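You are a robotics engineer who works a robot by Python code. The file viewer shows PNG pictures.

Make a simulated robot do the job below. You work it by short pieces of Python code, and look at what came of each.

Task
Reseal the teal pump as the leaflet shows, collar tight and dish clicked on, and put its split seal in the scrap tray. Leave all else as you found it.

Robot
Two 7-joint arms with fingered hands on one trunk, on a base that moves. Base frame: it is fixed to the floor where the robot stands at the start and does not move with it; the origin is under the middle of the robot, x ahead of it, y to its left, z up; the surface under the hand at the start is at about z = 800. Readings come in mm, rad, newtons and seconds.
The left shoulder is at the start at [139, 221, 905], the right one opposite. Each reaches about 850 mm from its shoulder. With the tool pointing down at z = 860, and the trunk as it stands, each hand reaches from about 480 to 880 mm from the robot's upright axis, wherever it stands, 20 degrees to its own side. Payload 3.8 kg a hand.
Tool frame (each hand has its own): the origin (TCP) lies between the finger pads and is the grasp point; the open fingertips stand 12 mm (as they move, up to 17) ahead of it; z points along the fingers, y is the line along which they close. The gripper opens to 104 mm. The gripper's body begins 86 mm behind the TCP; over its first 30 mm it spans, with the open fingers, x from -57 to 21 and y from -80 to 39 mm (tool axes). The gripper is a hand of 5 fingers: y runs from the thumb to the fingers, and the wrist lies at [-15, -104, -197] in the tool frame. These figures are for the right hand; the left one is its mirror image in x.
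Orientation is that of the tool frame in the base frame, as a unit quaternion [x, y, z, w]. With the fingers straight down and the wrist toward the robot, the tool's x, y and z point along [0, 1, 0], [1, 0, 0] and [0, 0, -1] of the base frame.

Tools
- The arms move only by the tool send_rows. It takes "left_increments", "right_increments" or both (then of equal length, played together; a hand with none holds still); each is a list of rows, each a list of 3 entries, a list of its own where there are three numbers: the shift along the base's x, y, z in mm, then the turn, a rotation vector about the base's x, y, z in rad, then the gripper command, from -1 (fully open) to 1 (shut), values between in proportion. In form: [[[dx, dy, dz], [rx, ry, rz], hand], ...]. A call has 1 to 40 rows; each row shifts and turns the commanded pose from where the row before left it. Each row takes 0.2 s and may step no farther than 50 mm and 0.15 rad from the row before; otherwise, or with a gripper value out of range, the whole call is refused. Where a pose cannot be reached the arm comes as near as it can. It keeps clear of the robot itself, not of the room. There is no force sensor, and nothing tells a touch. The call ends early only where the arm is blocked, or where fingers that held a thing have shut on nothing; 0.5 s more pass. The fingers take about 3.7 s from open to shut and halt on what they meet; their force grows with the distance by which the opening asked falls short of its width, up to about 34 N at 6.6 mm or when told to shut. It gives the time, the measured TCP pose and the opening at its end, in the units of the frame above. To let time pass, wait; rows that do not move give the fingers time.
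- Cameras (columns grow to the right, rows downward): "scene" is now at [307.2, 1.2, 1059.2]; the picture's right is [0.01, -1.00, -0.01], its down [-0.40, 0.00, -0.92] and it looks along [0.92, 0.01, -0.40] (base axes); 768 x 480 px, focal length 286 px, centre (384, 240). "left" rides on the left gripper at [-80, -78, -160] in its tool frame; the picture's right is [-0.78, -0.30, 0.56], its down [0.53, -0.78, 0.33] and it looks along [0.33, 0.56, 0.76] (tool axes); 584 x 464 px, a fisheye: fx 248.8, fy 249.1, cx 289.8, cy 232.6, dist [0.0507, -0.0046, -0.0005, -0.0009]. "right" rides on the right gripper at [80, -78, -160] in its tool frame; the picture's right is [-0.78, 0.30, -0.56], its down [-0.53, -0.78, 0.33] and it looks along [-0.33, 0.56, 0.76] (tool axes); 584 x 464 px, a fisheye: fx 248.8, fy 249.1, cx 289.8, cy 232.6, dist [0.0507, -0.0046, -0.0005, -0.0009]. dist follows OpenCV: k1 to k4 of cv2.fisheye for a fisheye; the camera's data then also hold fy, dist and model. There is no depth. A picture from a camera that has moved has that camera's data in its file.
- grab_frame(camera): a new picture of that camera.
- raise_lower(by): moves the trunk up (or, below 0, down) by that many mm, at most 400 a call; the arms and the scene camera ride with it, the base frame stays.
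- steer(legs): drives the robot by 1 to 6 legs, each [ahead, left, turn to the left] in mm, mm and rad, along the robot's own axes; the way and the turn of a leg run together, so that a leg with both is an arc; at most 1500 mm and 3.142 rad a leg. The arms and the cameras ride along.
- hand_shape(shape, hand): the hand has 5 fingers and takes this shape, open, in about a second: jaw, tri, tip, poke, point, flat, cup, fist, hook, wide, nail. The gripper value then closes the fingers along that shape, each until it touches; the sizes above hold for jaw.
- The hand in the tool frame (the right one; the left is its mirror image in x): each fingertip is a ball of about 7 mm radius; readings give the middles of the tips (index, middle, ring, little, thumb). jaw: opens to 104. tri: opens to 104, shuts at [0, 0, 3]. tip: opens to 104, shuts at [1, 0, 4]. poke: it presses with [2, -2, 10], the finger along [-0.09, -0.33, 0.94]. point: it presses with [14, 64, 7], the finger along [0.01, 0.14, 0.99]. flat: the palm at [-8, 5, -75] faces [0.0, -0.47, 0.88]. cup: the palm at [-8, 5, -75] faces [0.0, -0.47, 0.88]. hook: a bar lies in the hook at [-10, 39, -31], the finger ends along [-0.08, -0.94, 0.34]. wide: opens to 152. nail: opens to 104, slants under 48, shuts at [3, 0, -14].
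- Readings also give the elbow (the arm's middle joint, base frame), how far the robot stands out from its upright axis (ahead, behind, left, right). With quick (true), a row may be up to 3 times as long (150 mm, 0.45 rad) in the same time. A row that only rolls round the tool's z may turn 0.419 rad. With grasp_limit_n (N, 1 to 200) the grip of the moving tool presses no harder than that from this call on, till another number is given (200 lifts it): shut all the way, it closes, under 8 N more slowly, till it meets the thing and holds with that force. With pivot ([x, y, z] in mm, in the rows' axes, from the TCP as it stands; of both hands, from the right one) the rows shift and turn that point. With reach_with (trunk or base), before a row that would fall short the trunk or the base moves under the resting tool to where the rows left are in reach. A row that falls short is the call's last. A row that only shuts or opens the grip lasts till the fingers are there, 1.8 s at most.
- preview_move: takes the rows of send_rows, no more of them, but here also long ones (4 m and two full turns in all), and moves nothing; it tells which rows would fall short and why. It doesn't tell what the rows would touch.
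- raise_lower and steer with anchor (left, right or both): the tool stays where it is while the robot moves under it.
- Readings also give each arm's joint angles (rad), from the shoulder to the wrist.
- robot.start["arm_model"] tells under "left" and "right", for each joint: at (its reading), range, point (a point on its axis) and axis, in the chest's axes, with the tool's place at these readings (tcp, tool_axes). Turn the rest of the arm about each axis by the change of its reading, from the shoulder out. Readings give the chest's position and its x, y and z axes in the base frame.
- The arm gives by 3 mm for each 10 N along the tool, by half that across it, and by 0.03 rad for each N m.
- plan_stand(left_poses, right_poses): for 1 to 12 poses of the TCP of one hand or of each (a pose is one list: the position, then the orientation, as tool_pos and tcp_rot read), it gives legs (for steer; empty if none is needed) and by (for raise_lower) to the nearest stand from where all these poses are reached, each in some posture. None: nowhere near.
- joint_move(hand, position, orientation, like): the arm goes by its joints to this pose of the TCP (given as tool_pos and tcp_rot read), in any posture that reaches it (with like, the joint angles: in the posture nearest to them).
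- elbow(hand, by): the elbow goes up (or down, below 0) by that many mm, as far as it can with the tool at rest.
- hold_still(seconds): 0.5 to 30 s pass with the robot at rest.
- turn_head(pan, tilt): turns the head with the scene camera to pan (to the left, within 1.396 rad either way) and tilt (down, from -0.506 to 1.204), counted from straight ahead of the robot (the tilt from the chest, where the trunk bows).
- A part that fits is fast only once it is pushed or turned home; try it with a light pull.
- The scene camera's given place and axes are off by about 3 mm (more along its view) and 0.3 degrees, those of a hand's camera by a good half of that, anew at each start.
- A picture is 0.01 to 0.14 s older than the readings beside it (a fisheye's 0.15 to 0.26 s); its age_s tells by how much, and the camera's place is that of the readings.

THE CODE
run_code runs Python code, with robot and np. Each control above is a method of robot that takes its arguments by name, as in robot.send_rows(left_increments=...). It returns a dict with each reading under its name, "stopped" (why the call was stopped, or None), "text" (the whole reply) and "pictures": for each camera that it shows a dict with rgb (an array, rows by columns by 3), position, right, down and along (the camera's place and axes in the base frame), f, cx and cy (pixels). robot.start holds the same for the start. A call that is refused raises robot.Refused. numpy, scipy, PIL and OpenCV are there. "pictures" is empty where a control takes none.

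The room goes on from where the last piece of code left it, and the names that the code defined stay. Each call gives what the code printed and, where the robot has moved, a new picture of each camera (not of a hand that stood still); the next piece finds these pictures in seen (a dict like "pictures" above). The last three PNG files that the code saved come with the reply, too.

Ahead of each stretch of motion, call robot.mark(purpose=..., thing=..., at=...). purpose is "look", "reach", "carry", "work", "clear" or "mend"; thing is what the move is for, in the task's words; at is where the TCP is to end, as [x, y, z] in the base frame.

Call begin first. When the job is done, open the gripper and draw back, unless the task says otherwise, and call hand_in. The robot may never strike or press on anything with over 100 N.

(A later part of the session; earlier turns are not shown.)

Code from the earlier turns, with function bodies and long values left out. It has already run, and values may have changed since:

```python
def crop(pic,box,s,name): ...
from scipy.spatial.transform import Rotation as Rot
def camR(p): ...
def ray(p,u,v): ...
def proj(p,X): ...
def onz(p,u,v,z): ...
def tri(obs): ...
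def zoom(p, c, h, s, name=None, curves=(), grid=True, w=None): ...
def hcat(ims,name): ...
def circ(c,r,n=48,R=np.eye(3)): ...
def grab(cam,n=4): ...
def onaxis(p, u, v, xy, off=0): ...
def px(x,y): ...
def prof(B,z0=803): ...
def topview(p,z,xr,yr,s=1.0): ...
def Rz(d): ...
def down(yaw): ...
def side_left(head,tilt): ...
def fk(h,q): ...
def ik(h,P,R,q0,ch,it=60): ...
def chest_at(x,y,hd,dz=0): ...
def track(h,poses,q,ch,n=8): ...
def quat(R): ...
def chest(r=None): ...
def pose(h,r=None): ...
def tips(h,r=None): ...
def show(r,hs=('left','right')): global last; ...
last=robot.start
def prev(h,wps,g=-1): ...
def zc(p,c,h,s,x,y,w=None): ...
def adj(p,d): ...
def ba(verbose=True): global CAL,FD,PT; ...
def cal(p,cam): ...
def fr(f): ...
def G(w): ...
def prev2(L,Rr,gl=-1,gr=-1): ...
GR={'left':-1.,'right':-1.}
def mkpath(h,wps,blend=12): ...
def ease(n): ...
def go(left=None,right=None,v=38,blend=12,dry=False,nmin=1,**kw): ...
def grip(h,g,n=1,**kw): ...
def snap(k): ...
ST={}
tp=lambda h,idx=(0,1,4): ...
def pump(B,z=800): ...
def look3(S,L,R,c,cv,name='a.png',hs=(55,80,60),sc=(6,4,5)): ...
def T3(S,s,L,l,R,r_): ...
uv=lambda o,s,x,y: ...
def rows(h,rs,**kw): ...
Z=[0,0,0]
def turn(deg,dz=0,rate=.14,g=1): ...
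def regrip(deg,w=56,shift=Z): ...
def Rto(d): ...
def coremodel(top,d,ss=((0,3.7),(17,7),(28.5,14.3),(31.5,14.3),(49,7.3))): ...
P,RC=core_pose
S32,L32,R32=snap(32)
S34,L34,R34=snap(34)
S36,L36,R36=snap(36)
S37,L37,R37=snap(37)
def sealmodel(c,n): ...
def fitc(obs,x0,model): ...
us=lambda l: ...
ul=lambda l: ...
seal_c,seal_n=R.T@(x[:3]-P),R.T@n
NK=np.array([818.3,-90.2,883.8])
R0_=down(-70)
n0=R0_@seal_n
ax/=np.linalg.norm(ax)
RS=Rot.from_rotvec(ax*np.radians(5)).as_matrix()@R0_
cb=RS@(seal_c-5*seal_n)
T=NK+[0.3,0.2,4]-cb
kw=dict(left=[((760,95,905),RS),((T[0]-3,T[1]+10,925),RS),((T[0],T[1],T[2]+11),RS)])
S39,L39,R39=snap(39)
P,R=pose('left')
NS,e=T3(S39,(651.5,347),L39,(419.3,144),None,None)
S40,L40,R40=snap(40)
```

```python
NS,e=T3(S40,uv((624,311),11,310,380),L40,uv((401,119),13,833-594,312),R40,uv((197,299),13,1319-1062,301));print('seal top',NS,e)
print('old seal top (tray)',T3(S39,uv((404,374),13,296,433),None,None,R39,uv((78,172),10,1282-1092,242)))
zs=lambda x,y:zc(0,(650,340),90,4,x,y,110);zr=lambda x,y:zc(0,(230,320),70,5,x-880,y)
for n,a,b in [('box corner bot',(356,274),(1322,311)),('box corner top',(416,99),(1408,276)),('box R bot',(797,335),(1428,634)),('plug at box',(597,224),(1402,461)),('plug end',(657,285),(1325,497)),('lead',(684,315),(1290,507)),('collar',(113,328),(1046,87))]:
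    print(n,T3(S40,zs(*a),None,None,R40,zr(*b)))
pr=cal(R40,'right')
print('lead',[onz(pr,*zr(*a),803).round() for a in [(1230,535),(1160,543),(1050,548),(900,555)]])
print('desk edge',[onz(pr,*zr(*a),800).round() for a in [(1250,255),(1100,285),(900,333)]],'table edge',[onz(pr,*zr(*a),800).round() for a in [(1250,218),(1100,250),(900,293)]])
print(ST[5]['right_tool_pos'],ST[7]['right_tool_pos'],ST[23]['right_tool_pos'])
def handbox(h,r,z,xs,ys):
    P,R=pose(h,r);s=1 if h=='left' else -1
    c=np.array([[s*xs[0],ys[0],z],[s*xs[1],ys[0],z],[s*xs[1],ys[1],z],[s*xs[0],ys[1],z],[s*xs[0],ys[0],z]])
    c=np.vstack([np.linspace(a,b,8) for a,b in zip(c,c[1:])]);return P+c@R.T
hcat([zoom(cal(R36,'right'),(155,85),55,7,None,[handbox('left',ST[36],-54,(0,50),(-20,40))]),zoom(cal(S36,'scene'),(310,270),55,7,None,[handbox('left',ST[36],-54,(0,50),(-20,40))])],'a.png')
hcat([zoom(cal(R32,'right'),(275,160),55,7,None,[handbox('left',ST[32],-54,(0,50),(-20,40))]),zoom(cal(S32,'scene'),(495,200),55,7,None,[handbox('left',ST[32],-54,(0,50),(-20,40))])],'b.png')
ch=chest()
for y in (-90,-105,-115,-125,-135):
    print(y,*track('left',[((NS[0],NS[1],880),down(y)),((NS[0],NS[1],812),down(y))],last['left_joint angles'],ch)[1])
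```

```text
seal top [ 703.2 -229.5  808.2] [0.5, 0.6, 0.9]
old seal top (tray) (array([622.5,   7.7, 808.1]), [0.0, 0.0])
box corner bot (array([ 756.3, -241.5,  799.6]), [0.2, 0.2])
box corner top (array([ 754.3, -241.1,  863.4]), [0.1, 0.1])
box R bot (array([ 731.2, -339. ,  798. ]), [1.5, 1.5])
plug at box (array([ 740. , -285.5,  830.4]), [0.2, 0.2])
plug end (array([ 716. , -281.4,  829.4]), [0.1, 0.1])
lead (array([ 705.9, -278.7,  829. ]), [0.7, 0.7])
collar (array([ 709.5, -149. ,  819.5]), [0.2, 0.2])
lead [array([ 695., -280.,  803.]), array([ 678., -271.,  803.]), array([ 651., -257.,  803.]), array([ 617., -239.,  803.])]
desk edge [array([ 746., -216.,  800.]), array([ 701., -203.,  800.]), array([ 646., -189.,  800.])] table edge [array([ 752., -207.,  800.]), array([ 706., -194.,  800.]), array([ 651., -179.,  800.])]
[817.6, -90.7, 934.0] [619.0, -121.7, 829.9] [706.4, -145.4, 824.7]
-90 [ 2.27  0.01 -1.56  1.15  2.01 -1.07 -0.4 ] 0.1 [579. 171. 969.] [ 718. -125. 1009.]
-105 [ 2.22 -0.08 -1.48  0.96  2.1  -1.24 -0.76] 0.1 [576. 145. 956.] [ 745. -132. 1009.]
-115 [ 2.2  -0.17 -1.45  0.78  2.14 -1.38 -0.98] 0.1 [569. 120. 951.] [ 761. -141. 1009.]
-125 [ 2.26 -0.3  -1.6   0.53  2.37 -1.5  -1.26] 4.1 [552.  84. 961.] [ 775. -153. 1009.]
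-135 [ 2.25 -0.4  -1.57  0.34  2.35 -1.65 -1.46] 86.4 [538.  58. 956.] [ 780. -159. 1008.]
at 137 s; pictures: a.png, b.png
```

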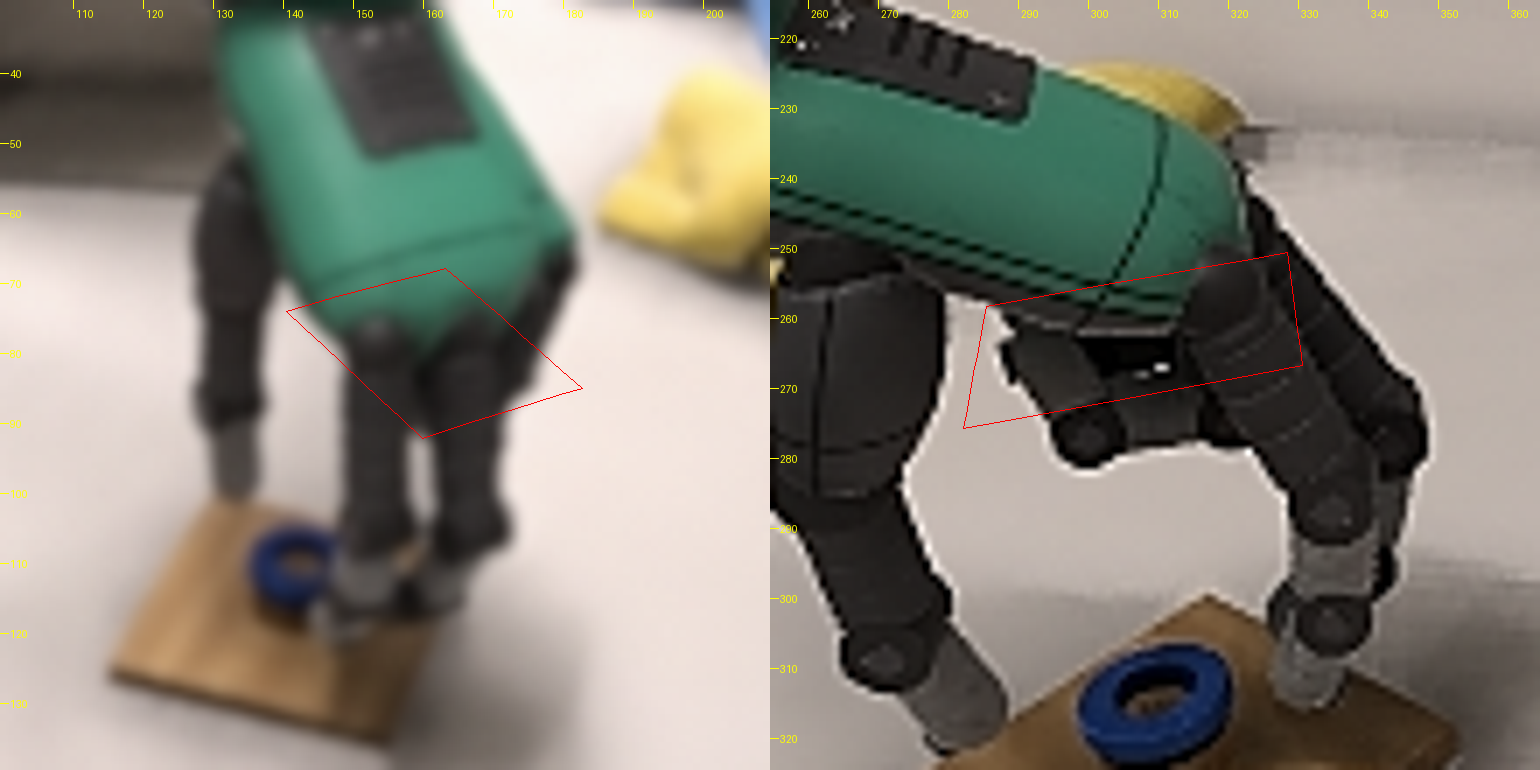

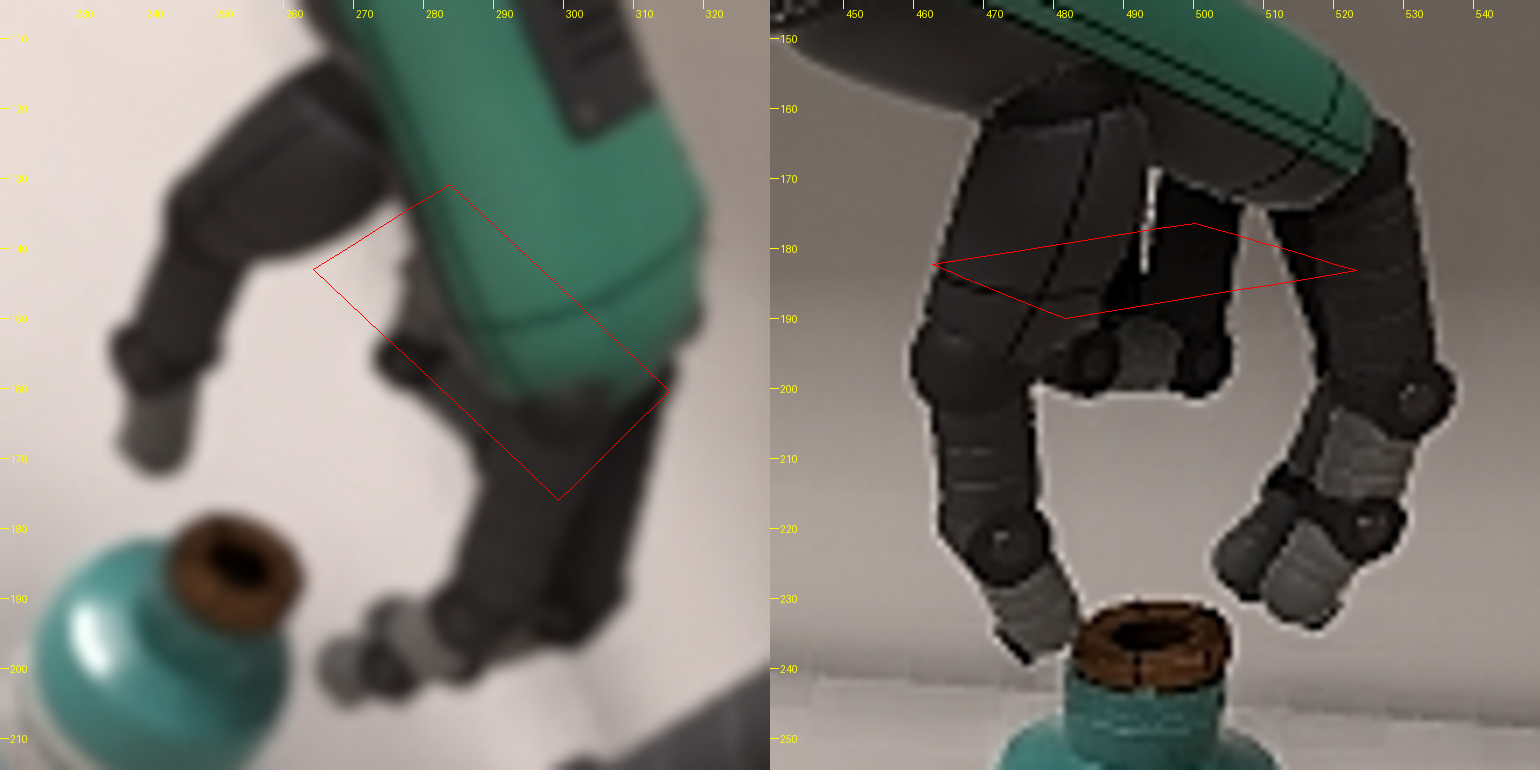

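```python
def go(left=None,right=None,v=38,blend=12,dry=False,nmin=1,lead=None,lag=None,**kw):
    ps={h:mkpath(h,w,blend) for h,w in(('left',left),('right',right)) if w};ns={}
    for h,p in ps.items():
        n=nmin
        while np.diff(ease(n)).max()*p[1]>v:n+=1
        ns[h]=n
    n=max(ns.values());args={}
    for h,(at,_) in ps.items():
        us=np.r_[ease(ns[h]),np.ones(n-ns[h])] if h==lead else np.r_[np.zeros(n-ns[h]),ease(ns[h])] if h==lag else ease(n)
        S=[at(u) for u in us]
        args[h+'_increments']=[[(b[0]-a[0]).tolist(),Rot.from_matrix(b[1]@a[1].T).as_rotvec().tolist(),b[2]] for a,b in zip(S,S[1:])]
    if dry:
        t=robot.preview_move(**args)['text'];print(n,'rows',t.split('\n')[:-len(ps)]);return t.startswith('every row')
    r=robot.send_rows(**args,**kw)
    for h in ps:GR[h]=args[h+'_increments'][-1][2]
    show(r,list(ps));return r
RP=down(-110);TP=np.array([NS[0],NS[1],811.5])-RP@[1,0,0]
GR['left']=G(40)
robot.mark(purpose="mend",thing="new blue seal",at=TP.tolist())
kw=dict(left=[((790,-115,922),down(-80)),((TP[0]-3,TP[1]+5,900),down(-108)),((TP[0],TP[1],835),RP)],right=[((675,-395,1000),RC)])
if go(**kw,dry=True,blend=6,v=26,lead='right'): go(**kw,blend=6,v=26,lead='right')
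S41,L41,R41=snap(41)
look3(S41,L41,R41,NS+[5,0,25],[circ(NS,14.7)]+tp('left'),'b.png',hs=(90,80,60),sc=(4,4,5))
```

```text
13 rows ['every row is in reach']
t 140.4 stopped: None | chest [245.5, -1.8, 923.2] base [143.5, 5.9, -0.07]
left [ 701.3 -229.5  834.6] z [ 0.002 -0.002 -1.   ] yaw -109.7 w 40.9 tri q [2.274, -0.124, -1.503, 0.853, 2.201, -1.311, -0.871] elbow [568.2, 131.8, 970.5]
   tips [[-9.0, 26.5, 4.7], [9.1, 26.9, 3.3], [24.9, -6.8, -56.3], [36.8, -8.6, -62.1], [-0.4, -27.4, 2.7]]
right [ 673.9 -394.7 1000.4] z [ 0.006  0.094 -0.996] yaw 34.9 w 10.8 tri q [2.505, 1.232, -1.265, 1.426, 1.967, -1.674, -0.267] elbow [351.2, -497.0, 967.5]
   tips [[9.1, 11.6, 4.4], [-8.6, 10.2, 2.0], [-24.8, -5.2, -64.5], [-37.5, -4.9, -71.5], [-0.8, -10.1, 2.1]]
["left joints allow a turn about the tool's z of: [0.175, -1.571]", "right joints allow a turn about the tool's z of: [1.571, -0.873]"]
scene crop origin [587. 233.] scale 4 x offset 0
left crop origin [230. 204.] scale 4 x offset 536
right crop origin [144. 141.] scale 5 x offset 1016
at 140 s; pictures: scene, right, left, b.png
```

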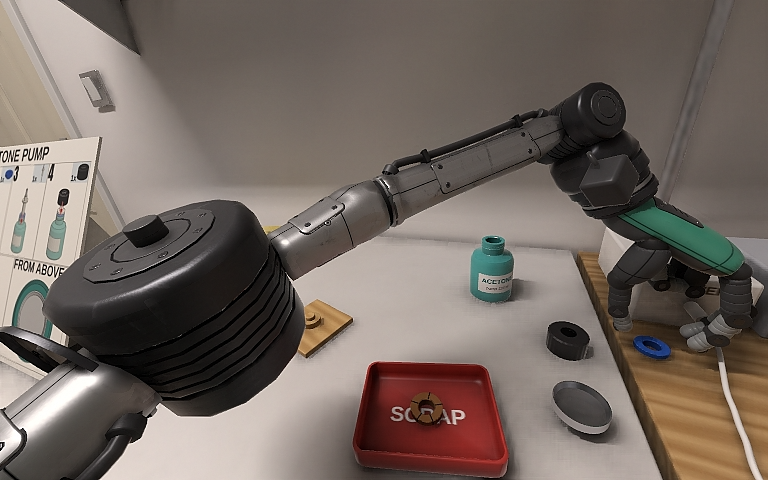

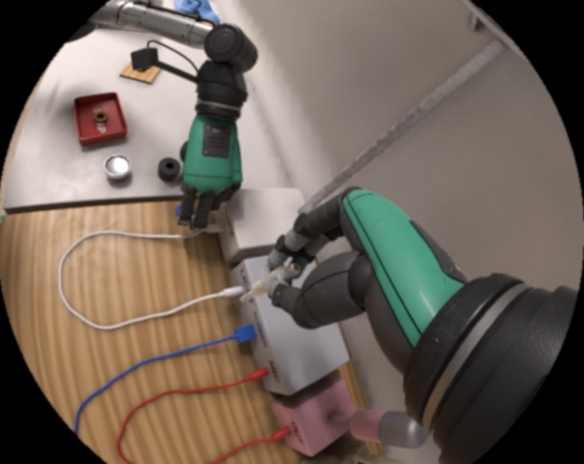

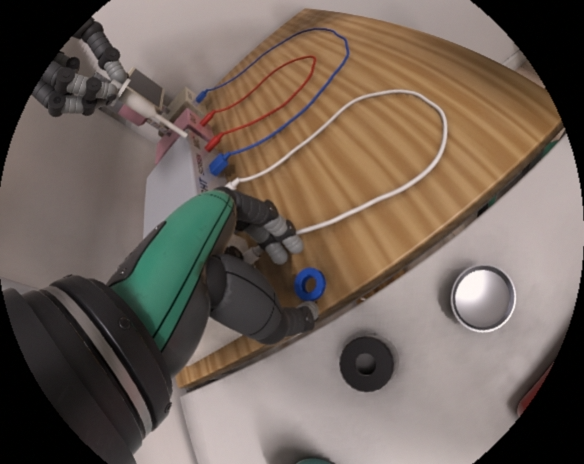

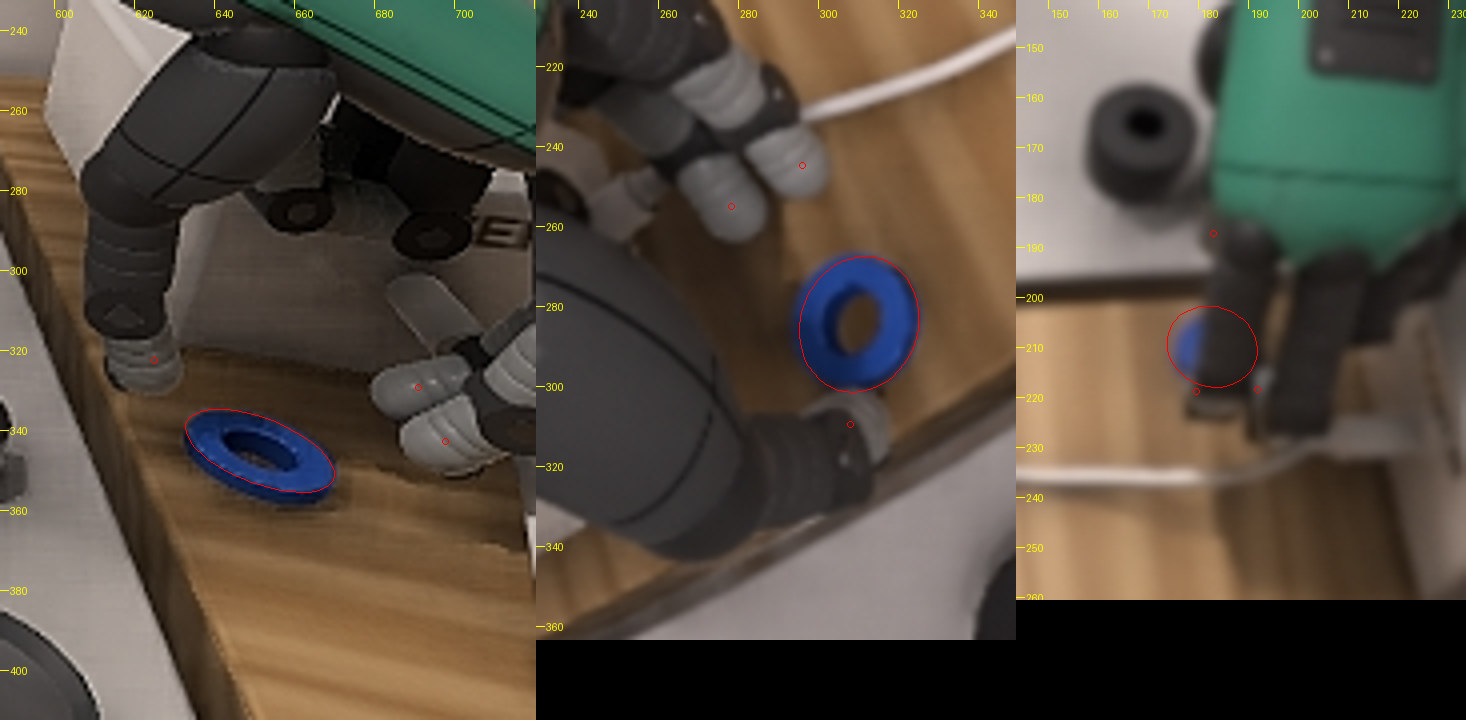

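```python
rows('left',[([.6,0,-5],Z,G(40)),([.7,0,-7],Z,G(40)),([.4,0,-5],Z,G(40)),([0,0,-3],Z,G(40)),([0,0,-1.5],Z,G(40))])
print(tips('left').round(1))
S42,L42,R42=snap(42)
look3(S42,L42,R42,NS+[10,0,15],[circ(NS,14.7)]+tp('left'),'b.png',hs=(75,65,55),sc=(5,5,6))
```

```text
t 141.9 stopped: None | chest [244.8, -0.7, 923.3] base [143.4, 6.0, -0.07]
left [ 703.8 -231.2  815.7] z [ 0.009 -0.006 -1.   ] yaw -109.8 w 41.3 tri q [2.238, -0.113, -1.51, 0.876, 2.176, -1.281, -0.881] elbow [571.3, 136.9, 958.6]
   tips [[-9.0, 26.5, 4.7], [9.1, 26.9, 3.3], [24.9, -6.8, -56.3], [36.1, -8.9, -61.8], [-0.4, -27.4, 2.7]]
right [ 673.4 -394.3 1000.8] z [ 0.006  0.094 -0.996] yaw 34.9 w 10.8 tri q [2.505, 1.232, -1.267, 1.426, 1.967, -1.674, -0.267] elbow [351.2, -497.0, 967.5]
   tips [[9.1, 11.6, 4.4], [-8.6, 10.2, 2.0], [-24.8, -5.2, -64.5], [-37.5, -4.9, -71.5], [-0.8, -10.1, 2.1]]
["left joints allow a turn about the tool's z of: [0.175, -1.571]"]
[[ 686.4 -253.1  811. ]
 [ 703.3 -259.6  812.6]
 [ 729.  -232.9  872.2]
 [ 740.2 -234.7  877.9]
 [ 712.7 -205.3  812.9]]
scene crop origin [592. 252.] scale 5 x offset 0
left crop origin [233. 220.] scale 5 x offset 560
right crop origin [151. 147.] scale 6 x offset 1040
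at 142 s; pictures: scene, left, b.png
```

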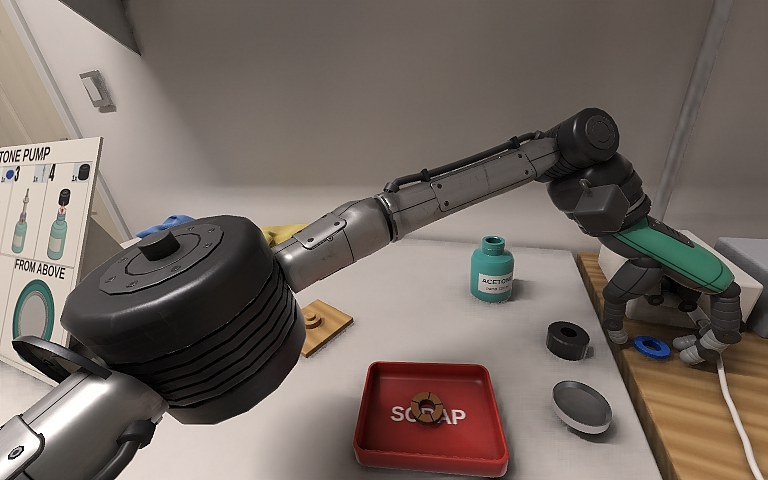

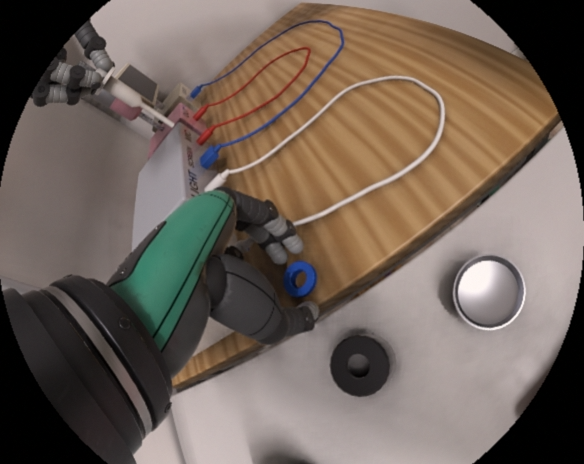

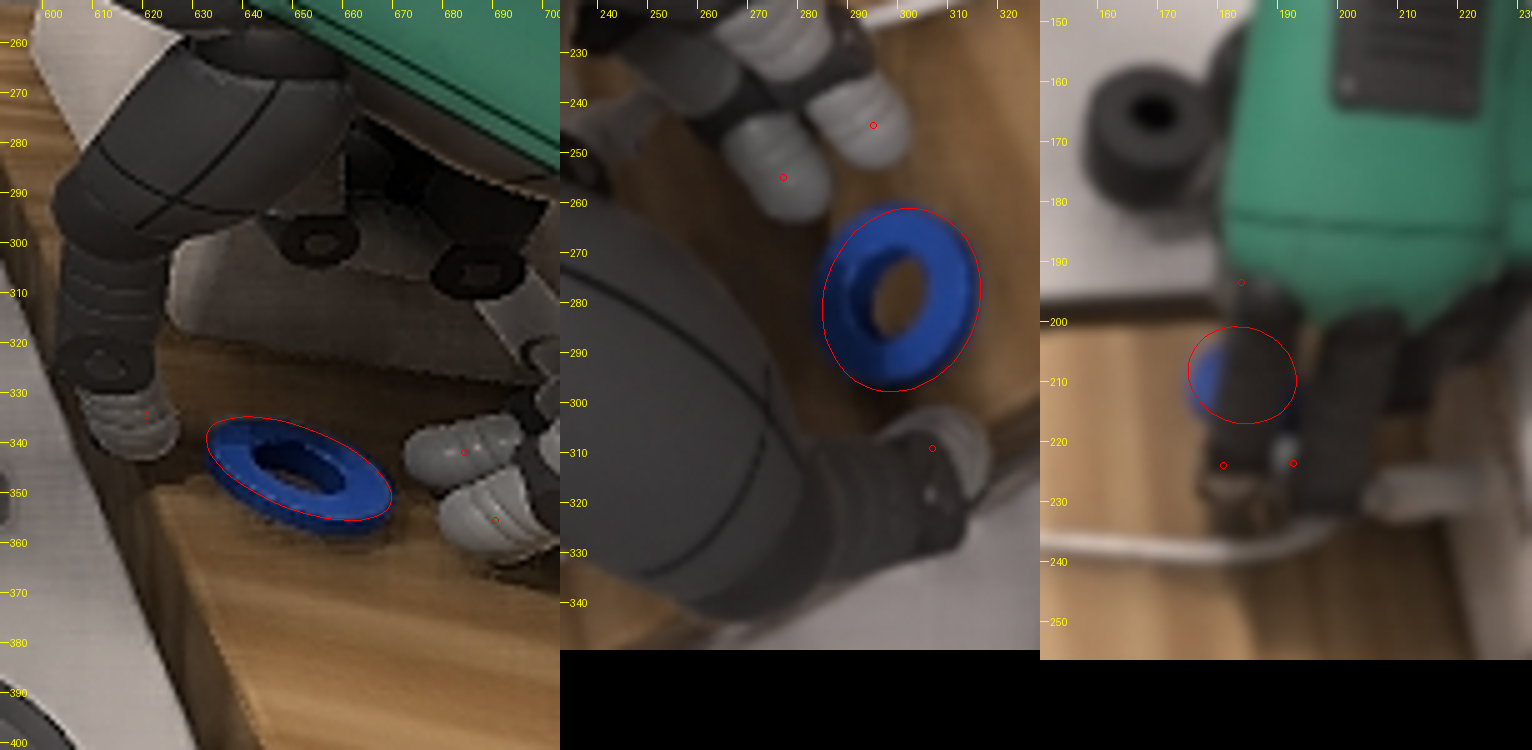

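```python
rows('left',[([0,.6,-2],Z,G(36)),([0,.4,-1.3],Z,G(36)),([0,0,-.7],Z,G(36))])
print(tips('left').round(1))
S43,L43,R43=snap(43)
look3(S43,L43,R43,NS+[0,0,5],tp('left'),'b.png',hs=(65,55,55),sc=(5,6,6))
```

```text
t 143.0 stopped: None | chest [245.1, -0.7, 923.2] base [143.5, 6.0, -0.07]
left [ 704.4 -229.4  811.8] z [ 0.008 -0.003 -1.   ] yaw -109.7 w 35.3 tri q [2.232, -0.108, -1.511, 0.885, 2.171, -1.278, -0.878] elbow [574.1, 137.9, 958.4]
   tips [[-8.4, 23.6, 4.1], [9.0, 24.2, 4.4], [24.7, -6.6, -54.4], [35.9, -9.1, -61.4], [-0.4, -27.0, 3.9]]
right [ 673.7 -394.3 1000.8] z [ 0.006  0.094 -0.996] yaw 34.9 w 10.8 tri q [2.505, 1.232, -1.265, 1.426, 1.967, -1.674, -0.267] elbow [351.2, -497.0, 967.5]
   tips [[9.1, 11.6, 4.4], [-8.6, 10.2, 2.0], [-24.8, -5.2, -64.5], [-37.5, -4.9, -71.5], [-0.8, -10.1, 2.1]]
["left joints allow a turn about the tool's z of: [0.175, -1.571]"]
[[ 688.6 -248.8  807.6]
 [ 704.7 -255.2  807.5]
 [ 729.5 -231.3  866.4]
 [ 740.8 -232.7  873.5]
 [ 713.2 -203.9  807.9]]
scene crop origin [604. 276.] scale 5 x offset 0
left crop origin [251. 221.] scale 6 x offset 480
right crop origin [144. 152.] scale 6 x offset 972
at 143 s; pictures: scene, left, b.png
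```

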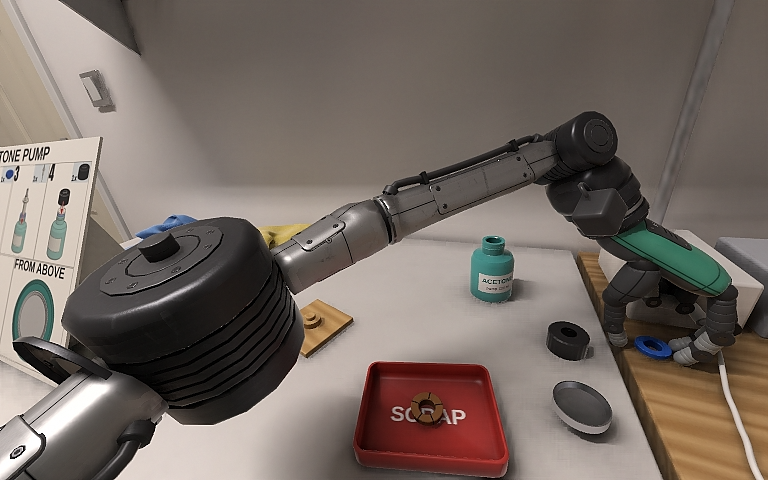

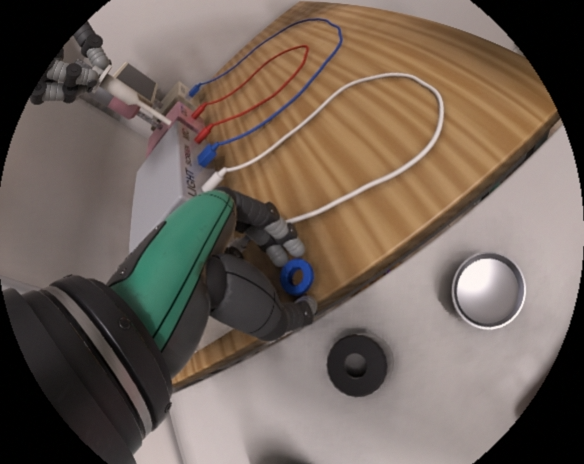

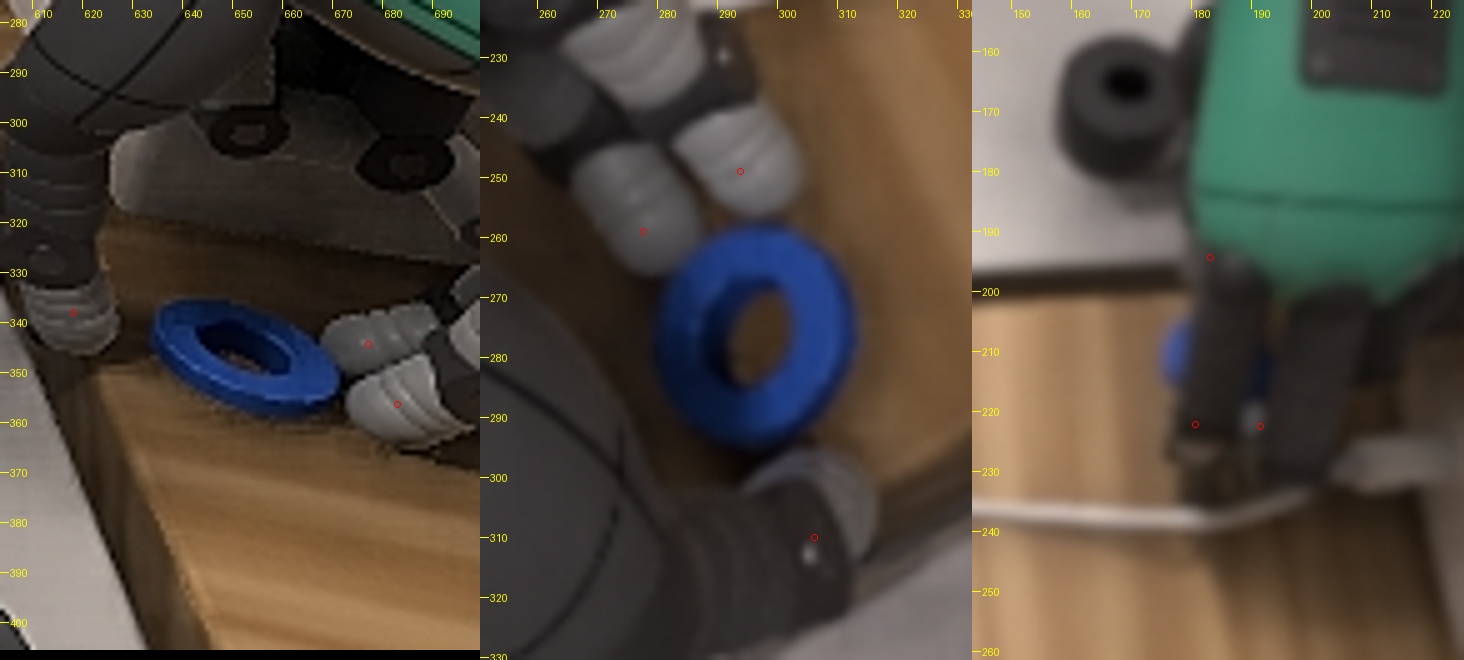

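```python
def rel(h,X,r=None):
    P,R=pose(h,r);return (R.T@(X-P)).round(1)
print('old seal in hand',rel('left',T3(S34,uv((468,197),9,238,226),L34,uv((268,230),6,651-468,298),R34,uv((233,153),10,1170-912,240))[0],ST[34]))
print('new seal now',rel('left',T3(S43,uv((604,276),5,247,351),L43,uv((251,221),6,751-480,333),None,None)[0]))
print('failed grip',rel('left',T3(S37,uv((284,276),9,234,340),L37,uv((255,227),6,722-468,302),None,None)[0],ST[37]),'before 2.6 mm more descent')
grip('left',1,grasp_limit_n=5)
S44,L44,R44=snap(44)
look3(S44,L44,None,NS+[0,0,2],tp('left'),'b.png',hs=(60,45,55),sc=(7,9,6))
```

```text
old seal in hand [-2.9 -1.7  2.7]
new seal now [-1.9  1.7  3.7]
failed grip [-2.4 -0.5  2.3] before 2.6 mm more descent
t 144.5 stopped: None | chest [245.1, -1.0, 923.2] base [143.5, 5.9, -0.07]
left [ 704.3 -229.9  812. ] z [ 0.005 -0.005 -1.   ] yaw -109.9 w 21.4 tri q [2.232, -0.112, -1.511, 0.88, 2.173, -1.281, -0.88] elbow [572.4, 133.9, 960.9]
   tips [[-9.0, 16.4, 3.8], [9.4, 17.7, 3.5], [24.9, -7.0, -60.0], [35.6, -8.0, -65.8], [0.4, -20.4, 3.3]]
["left joints allow a turn about the tool's z of: [0.175, -1.571]"]
scene crop origin [606. 283.] scale 7 x offset 0
left crop origin [262. 231.] scale 9 x offset 630
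at 144 s; pictures: scene, left, b.png
```

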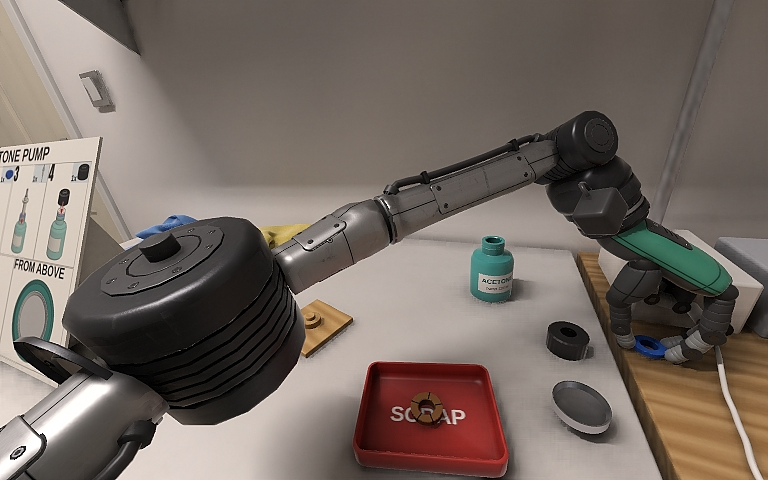

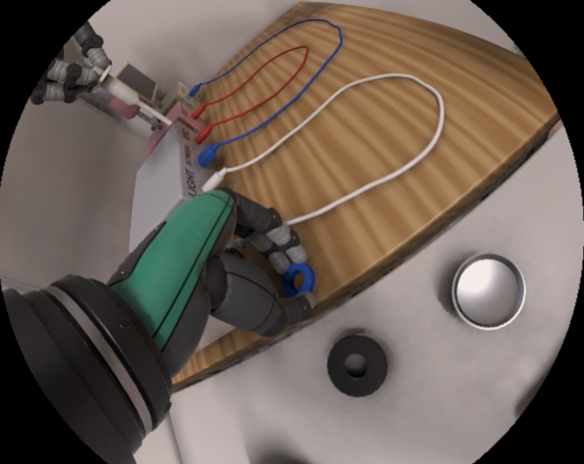

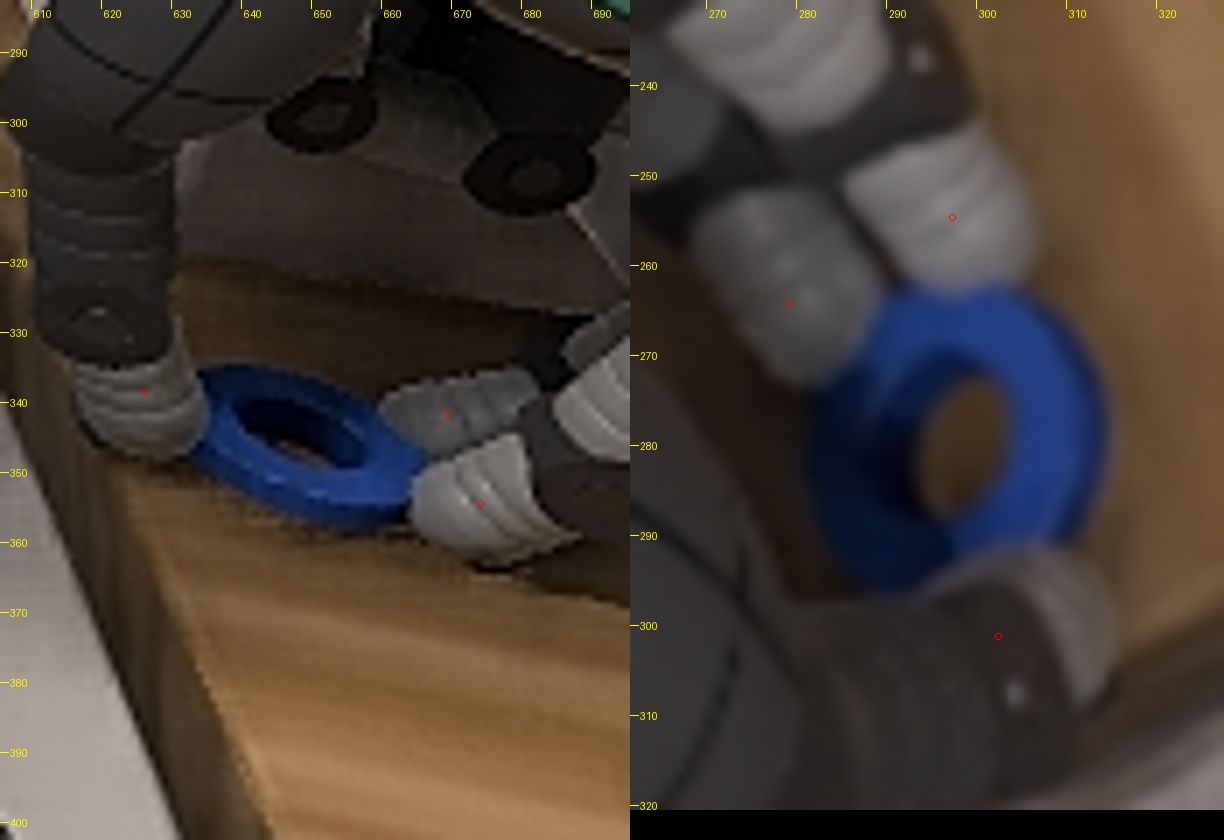

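```python
rows('left',[([0,0,d],Z,1) for d in (1,1.5,1.5,1.5,1.5,1,1)])
S45,L45,R45=snap(45)
look3(S45,L45,None,NS+[0,0,10],tp('left'),'b.png',hs=(60,45,55),sc=(7,9,6))
```

```text
t 146.1 stopped: None | chest [245.2, -1.0, 923.2] base [143.5, 5.9, -0.07]
left [ 704.9 -228.3  818.6] z [ 0.003 -0.005 -1.   ] yaw -109.8 w 21.5 tri q [2.241, -0.119, -1.501, 0.864, 2.173, -1.297, -0.88] elbow [570.4, 133.9, 960.2]
   tips [[-9.0, 16.4, 3.8], [9.3, 17.0, 4.1], [24.4, -5.8, -64.2], [36.6, -5.7, -69.9], [-1.4, -20.0, 3.1]]
right [ 673.7 -394.6 1000.6] z [ 0.006  0.094 -0.996] yaw 34.9 w 10.8 tri q [2.505, 1.232, -1.265, 1.426, 1.967, -1.674, -0.267] elbow [351.2, -497.0, 967.5]
   tips [[9.1, 11.6, 4.4], [-8.6, 10.2, 2.0], [-24.8, -5.2, -64.5], [-37.5, -4.9, -71.5], [-0.8, -10.1, 2.1]]
["left joints allow a turn about the tool's z of: [0.175, -1.571]"]
scene crop origin [609. 277.] scale 7 x offset 0
left crop origin [263. 230.] scale 9 x offset 630
at 146 s; pictures: scene, left, b.png
```

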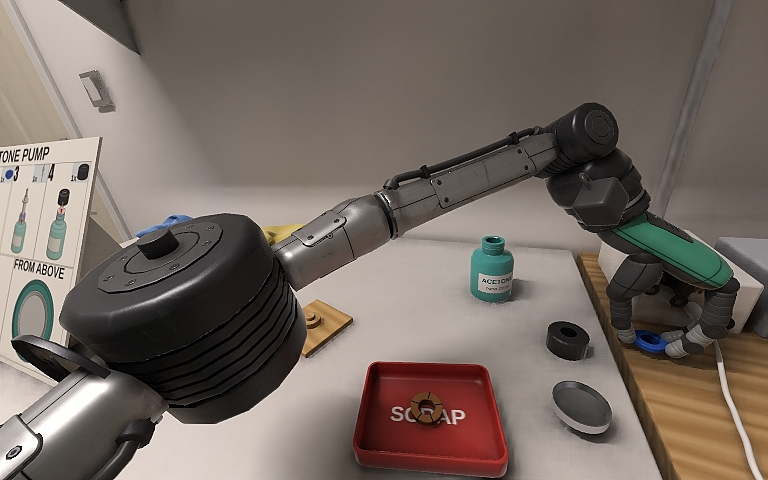

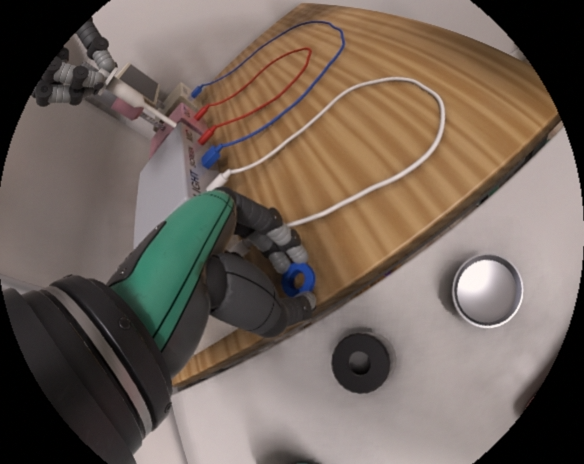

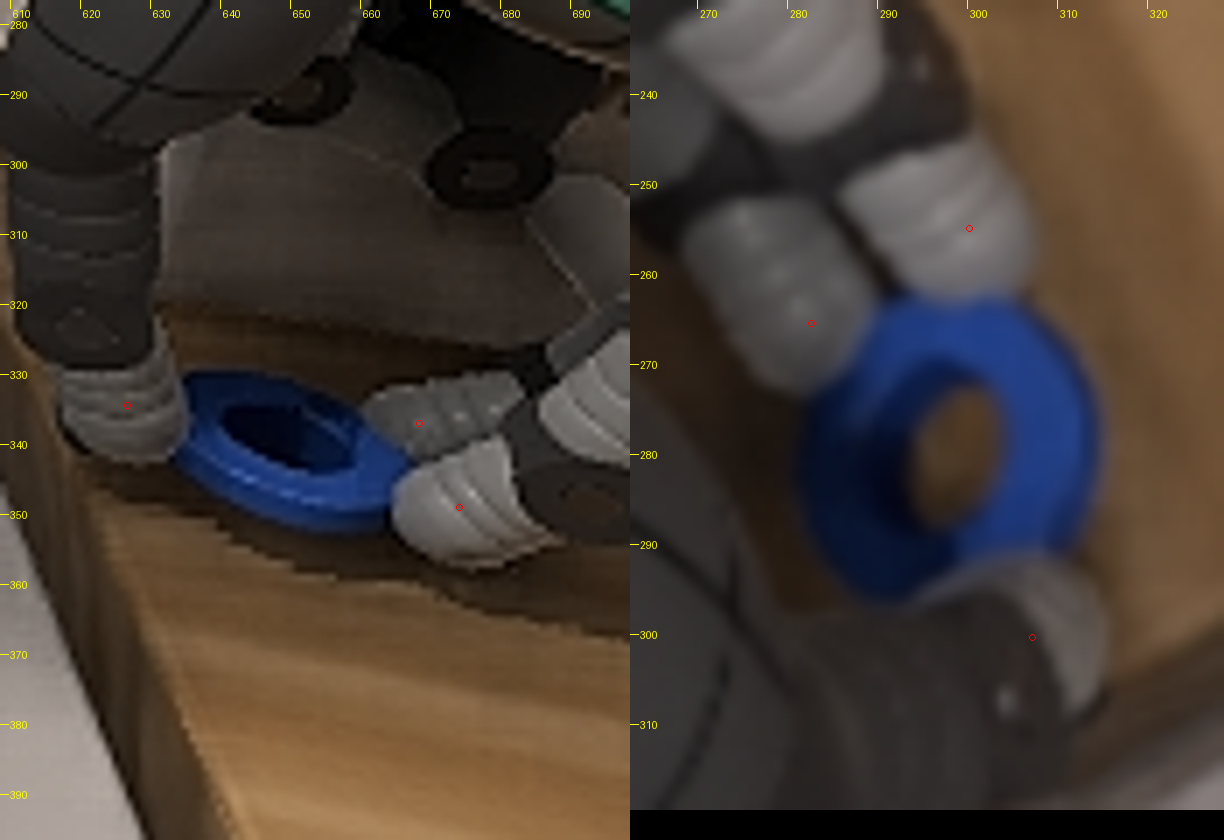

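```python
T=np.array([818.7,-90.4,893])
robot.mark(purpose="mend",thing="new blue seal",at=T.tolist())
kw=dict(left=[((703,-226,865),down(-108)),((740,-180,915),down(-95)),((T[0]-2,T[1]-3,917),down(-70)),((T[0],T[1],902),down(-70))])
go(**kw,blend=5,v=20)
S46,L46,R46=snap(46)
look3(S46,L46,R46,NK+[0,0,8],[circ(NK,14.3)],'b.png',hs=(28,38,22),sc=(12,9,12))
```

```text
t 149.7 stopped: None | chest [245.0, -0.9, 923.7] base [143.5, 5.9, -0.07]
left [817.7 -90.6 900.7] z [-0.004  0.001 -1.   ] yaw -70.4 w 21.4 tri q [2.414, 0.218, -1.581, 0.976, 2.07, -1.225, -0.384] elbow [570.5, 233.5, 1006.4]
   tips [[-9.0, 16.4, 3.8], [8.6, 16.5, 4.5], [24.8, -4.9, -62.2], [35.6, -7.0, -67.7], [0.4, -20.6, 3.2]]
["left joints allow a turn about the tool's z of: [0.349, -2.094]"]
scene crop origin [472. 207.] scale 12 x offset 0
left crop origin [269. 243.] scale 9 x offset 504
right crop origin [207.  83.] scale 12 x offset 1008
at 150 s; pictures: scene, left, b.png
```

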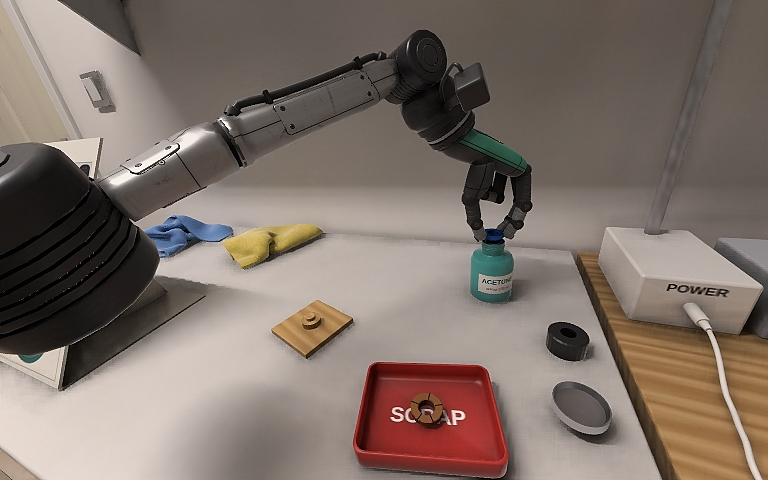

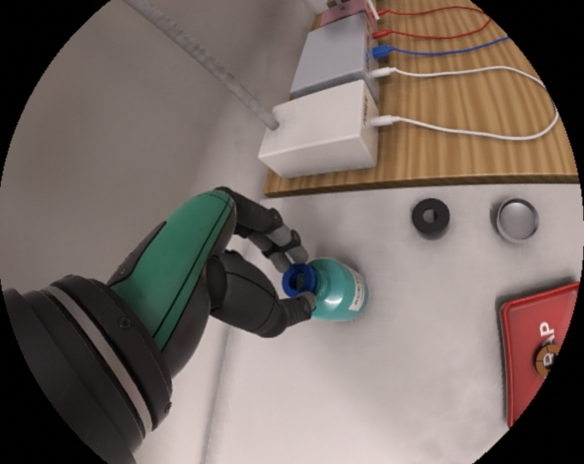

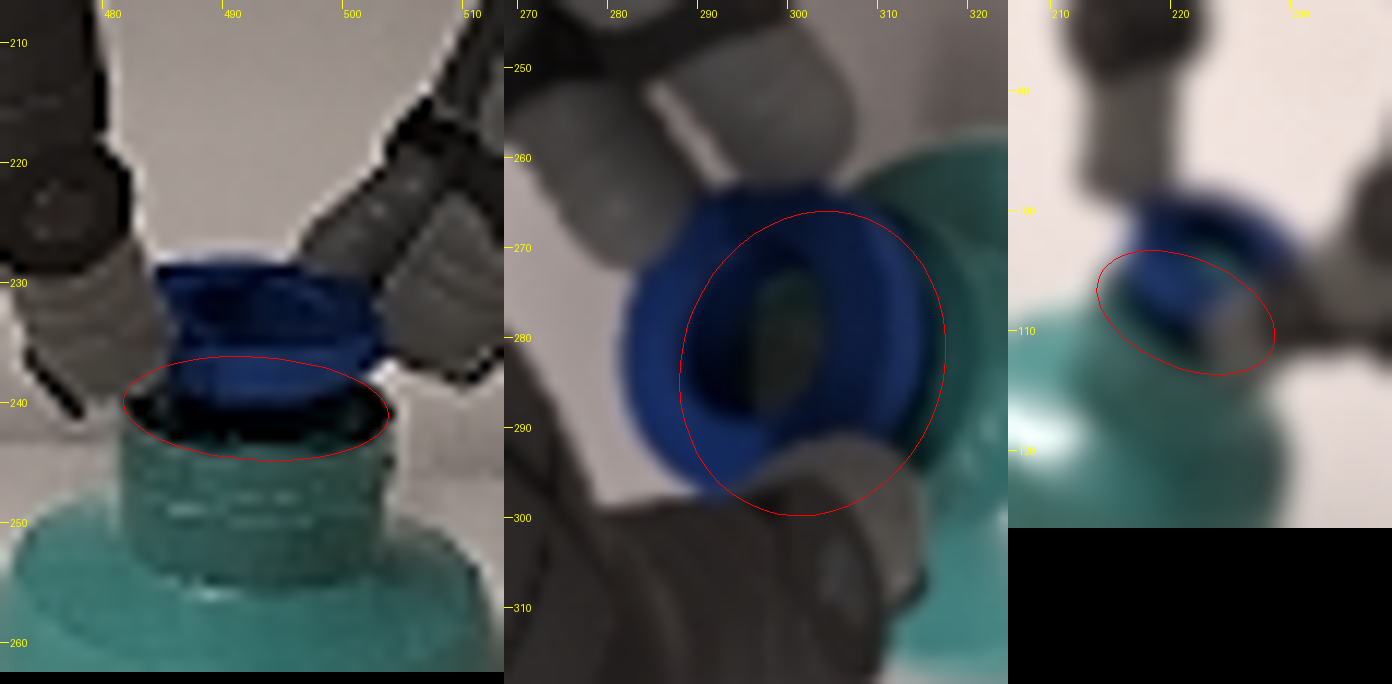

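```python
sc_=T3(S46,uv((472,207),12,263,305),L46,uv((269,243),9,762-504,335),R46,uv((207,83),12,1212-1008,234));print('seal',sc_,rel('left',sc_[0]))
for c in ([816.3,-90.0,884.5],):
    c=np.array(c)
    look3(S46,L46,R46,NK+[0,0,-10],[circ(c,14.5),circ(c-[0,0,18],14.3),circ([c[0],c[1],801],27.5),circ([c[0],c[1],854],28.7),circ([c[0],c[1],sc_[0][2]],14.7)],'b.png',hs=(50,48,34),sc=(8,8,11))
```

```text
seal (array([815.8, -89.7, 898.1]), [0.4, 1.1, 1.4]) [-1.5 -1.5  2.6]
scene crop origin [455. 197.] scale 8 x offset 0
left crop origin [272. 237.] scale 8 x offset 592
right crop origin [195.  78.] scale 11 x offset 1168
at 150 s; pictures: b.png
```

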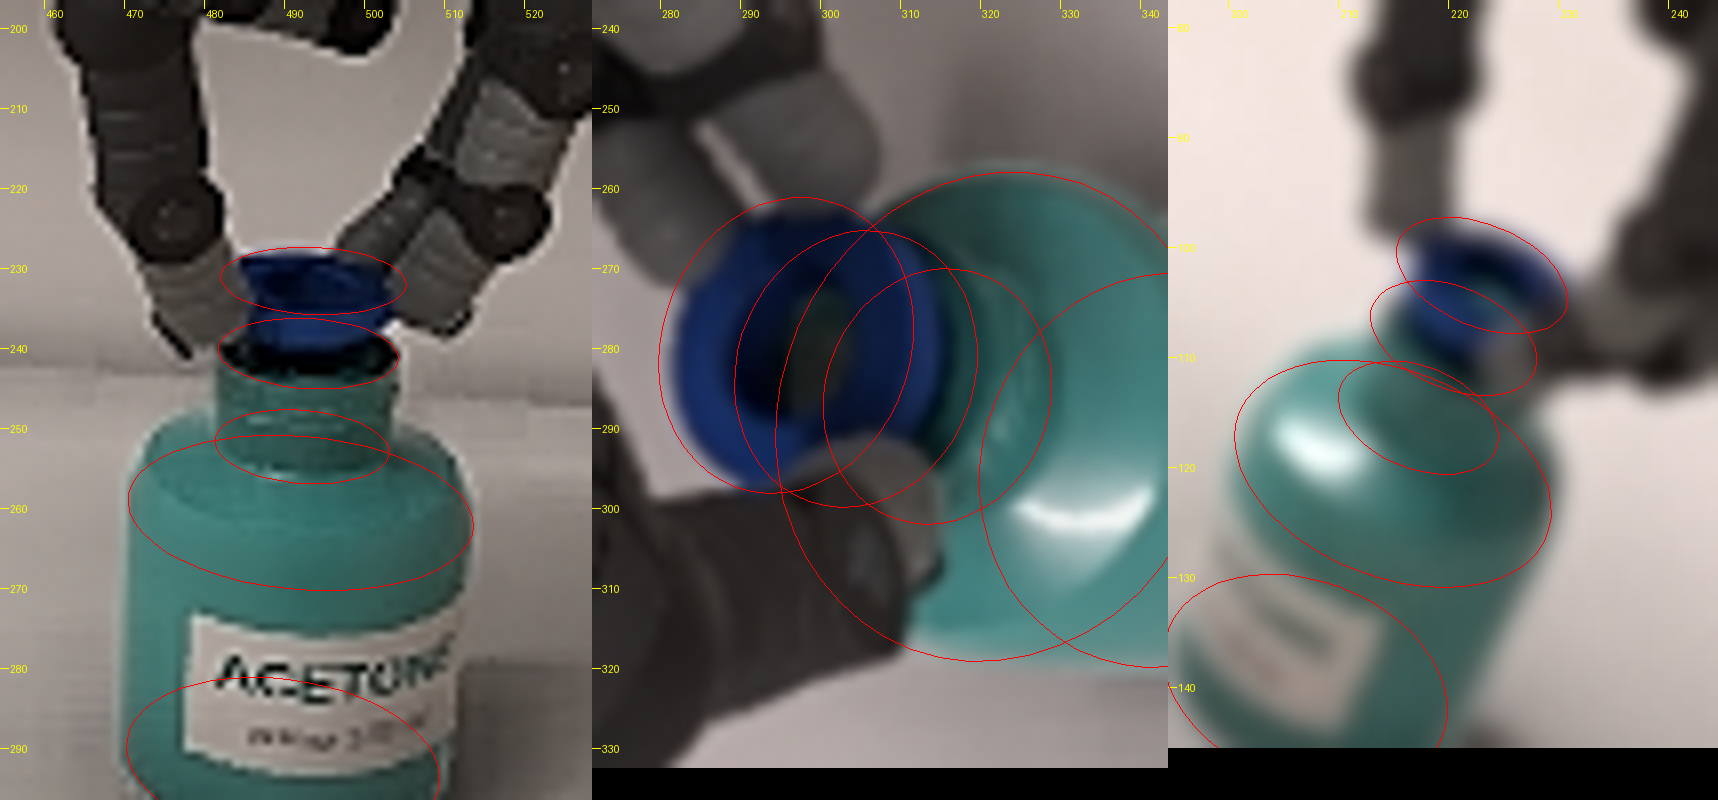

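```python
robot.mark(purpose="carry",thing="new blue seal",at=[818.5,-90.7,891.8])
rows('left',[([.5,-.1,-2.5],Z,1),([.2,0,-2.5],Z,1),([0,0,-2],Z,1),([0,0,-1.3],Z,1),([0,0,-.7],Z,1)])
S47,L47,R47=snap(47)
look3(S47,L47,R47,NK+[0,0,4],[],'b.png',hs=(28,38,22),sc=(12,9,12))
```

```text
t 151.2 stopped: None | chest [245.0, -1.1, 922.9] base [143.5, 5.9, -0.07]
left [818.7 -91.3 896. ] z [-0.002 -0.    -1.   ] yaw -70.1 w 20.3 tri q [2.428, 0.223, -1.621, 0.988, 2.098, -1.197, -0.382] elbow [567.5, 234.9, 1009.3]
   tips [[-8.3, 16.9, 4.1], [8.6, 16.5, 4.5], [23.9, -5.2, -63.0], [37.2, -7.5, -68.0], [-0.7, -19.3, 2.6]]
right [ 673.5 -394.7 1000.6] z [ 0.006  0.094 -0.996] yaw 34.9 w 10.8 tri q [2.505, 1.232, -1.265, 1.426, 1.967, -1.674, -0.267] elbow [353.3, -500.3, 967.5]
   tips [[9.1, 11.6, 4.4], [-8.6, 10.2, 2.0], [-24.8, -5.2, -64.5], [-37.5, -4.9, -71.5], [-0.8, -10.1, 2.1]]
["left joints allow a turn about the tool's z of: [0.349, -2.094]"]
scene crop origin [472. 209.] scale 12 x offset 0
left crop origin [270. 241.] scale 9 x offset 504
right crop origin [206.  85.] scale 12 x offset 1008
at 151 s; pictures: scene, left, b.png
```

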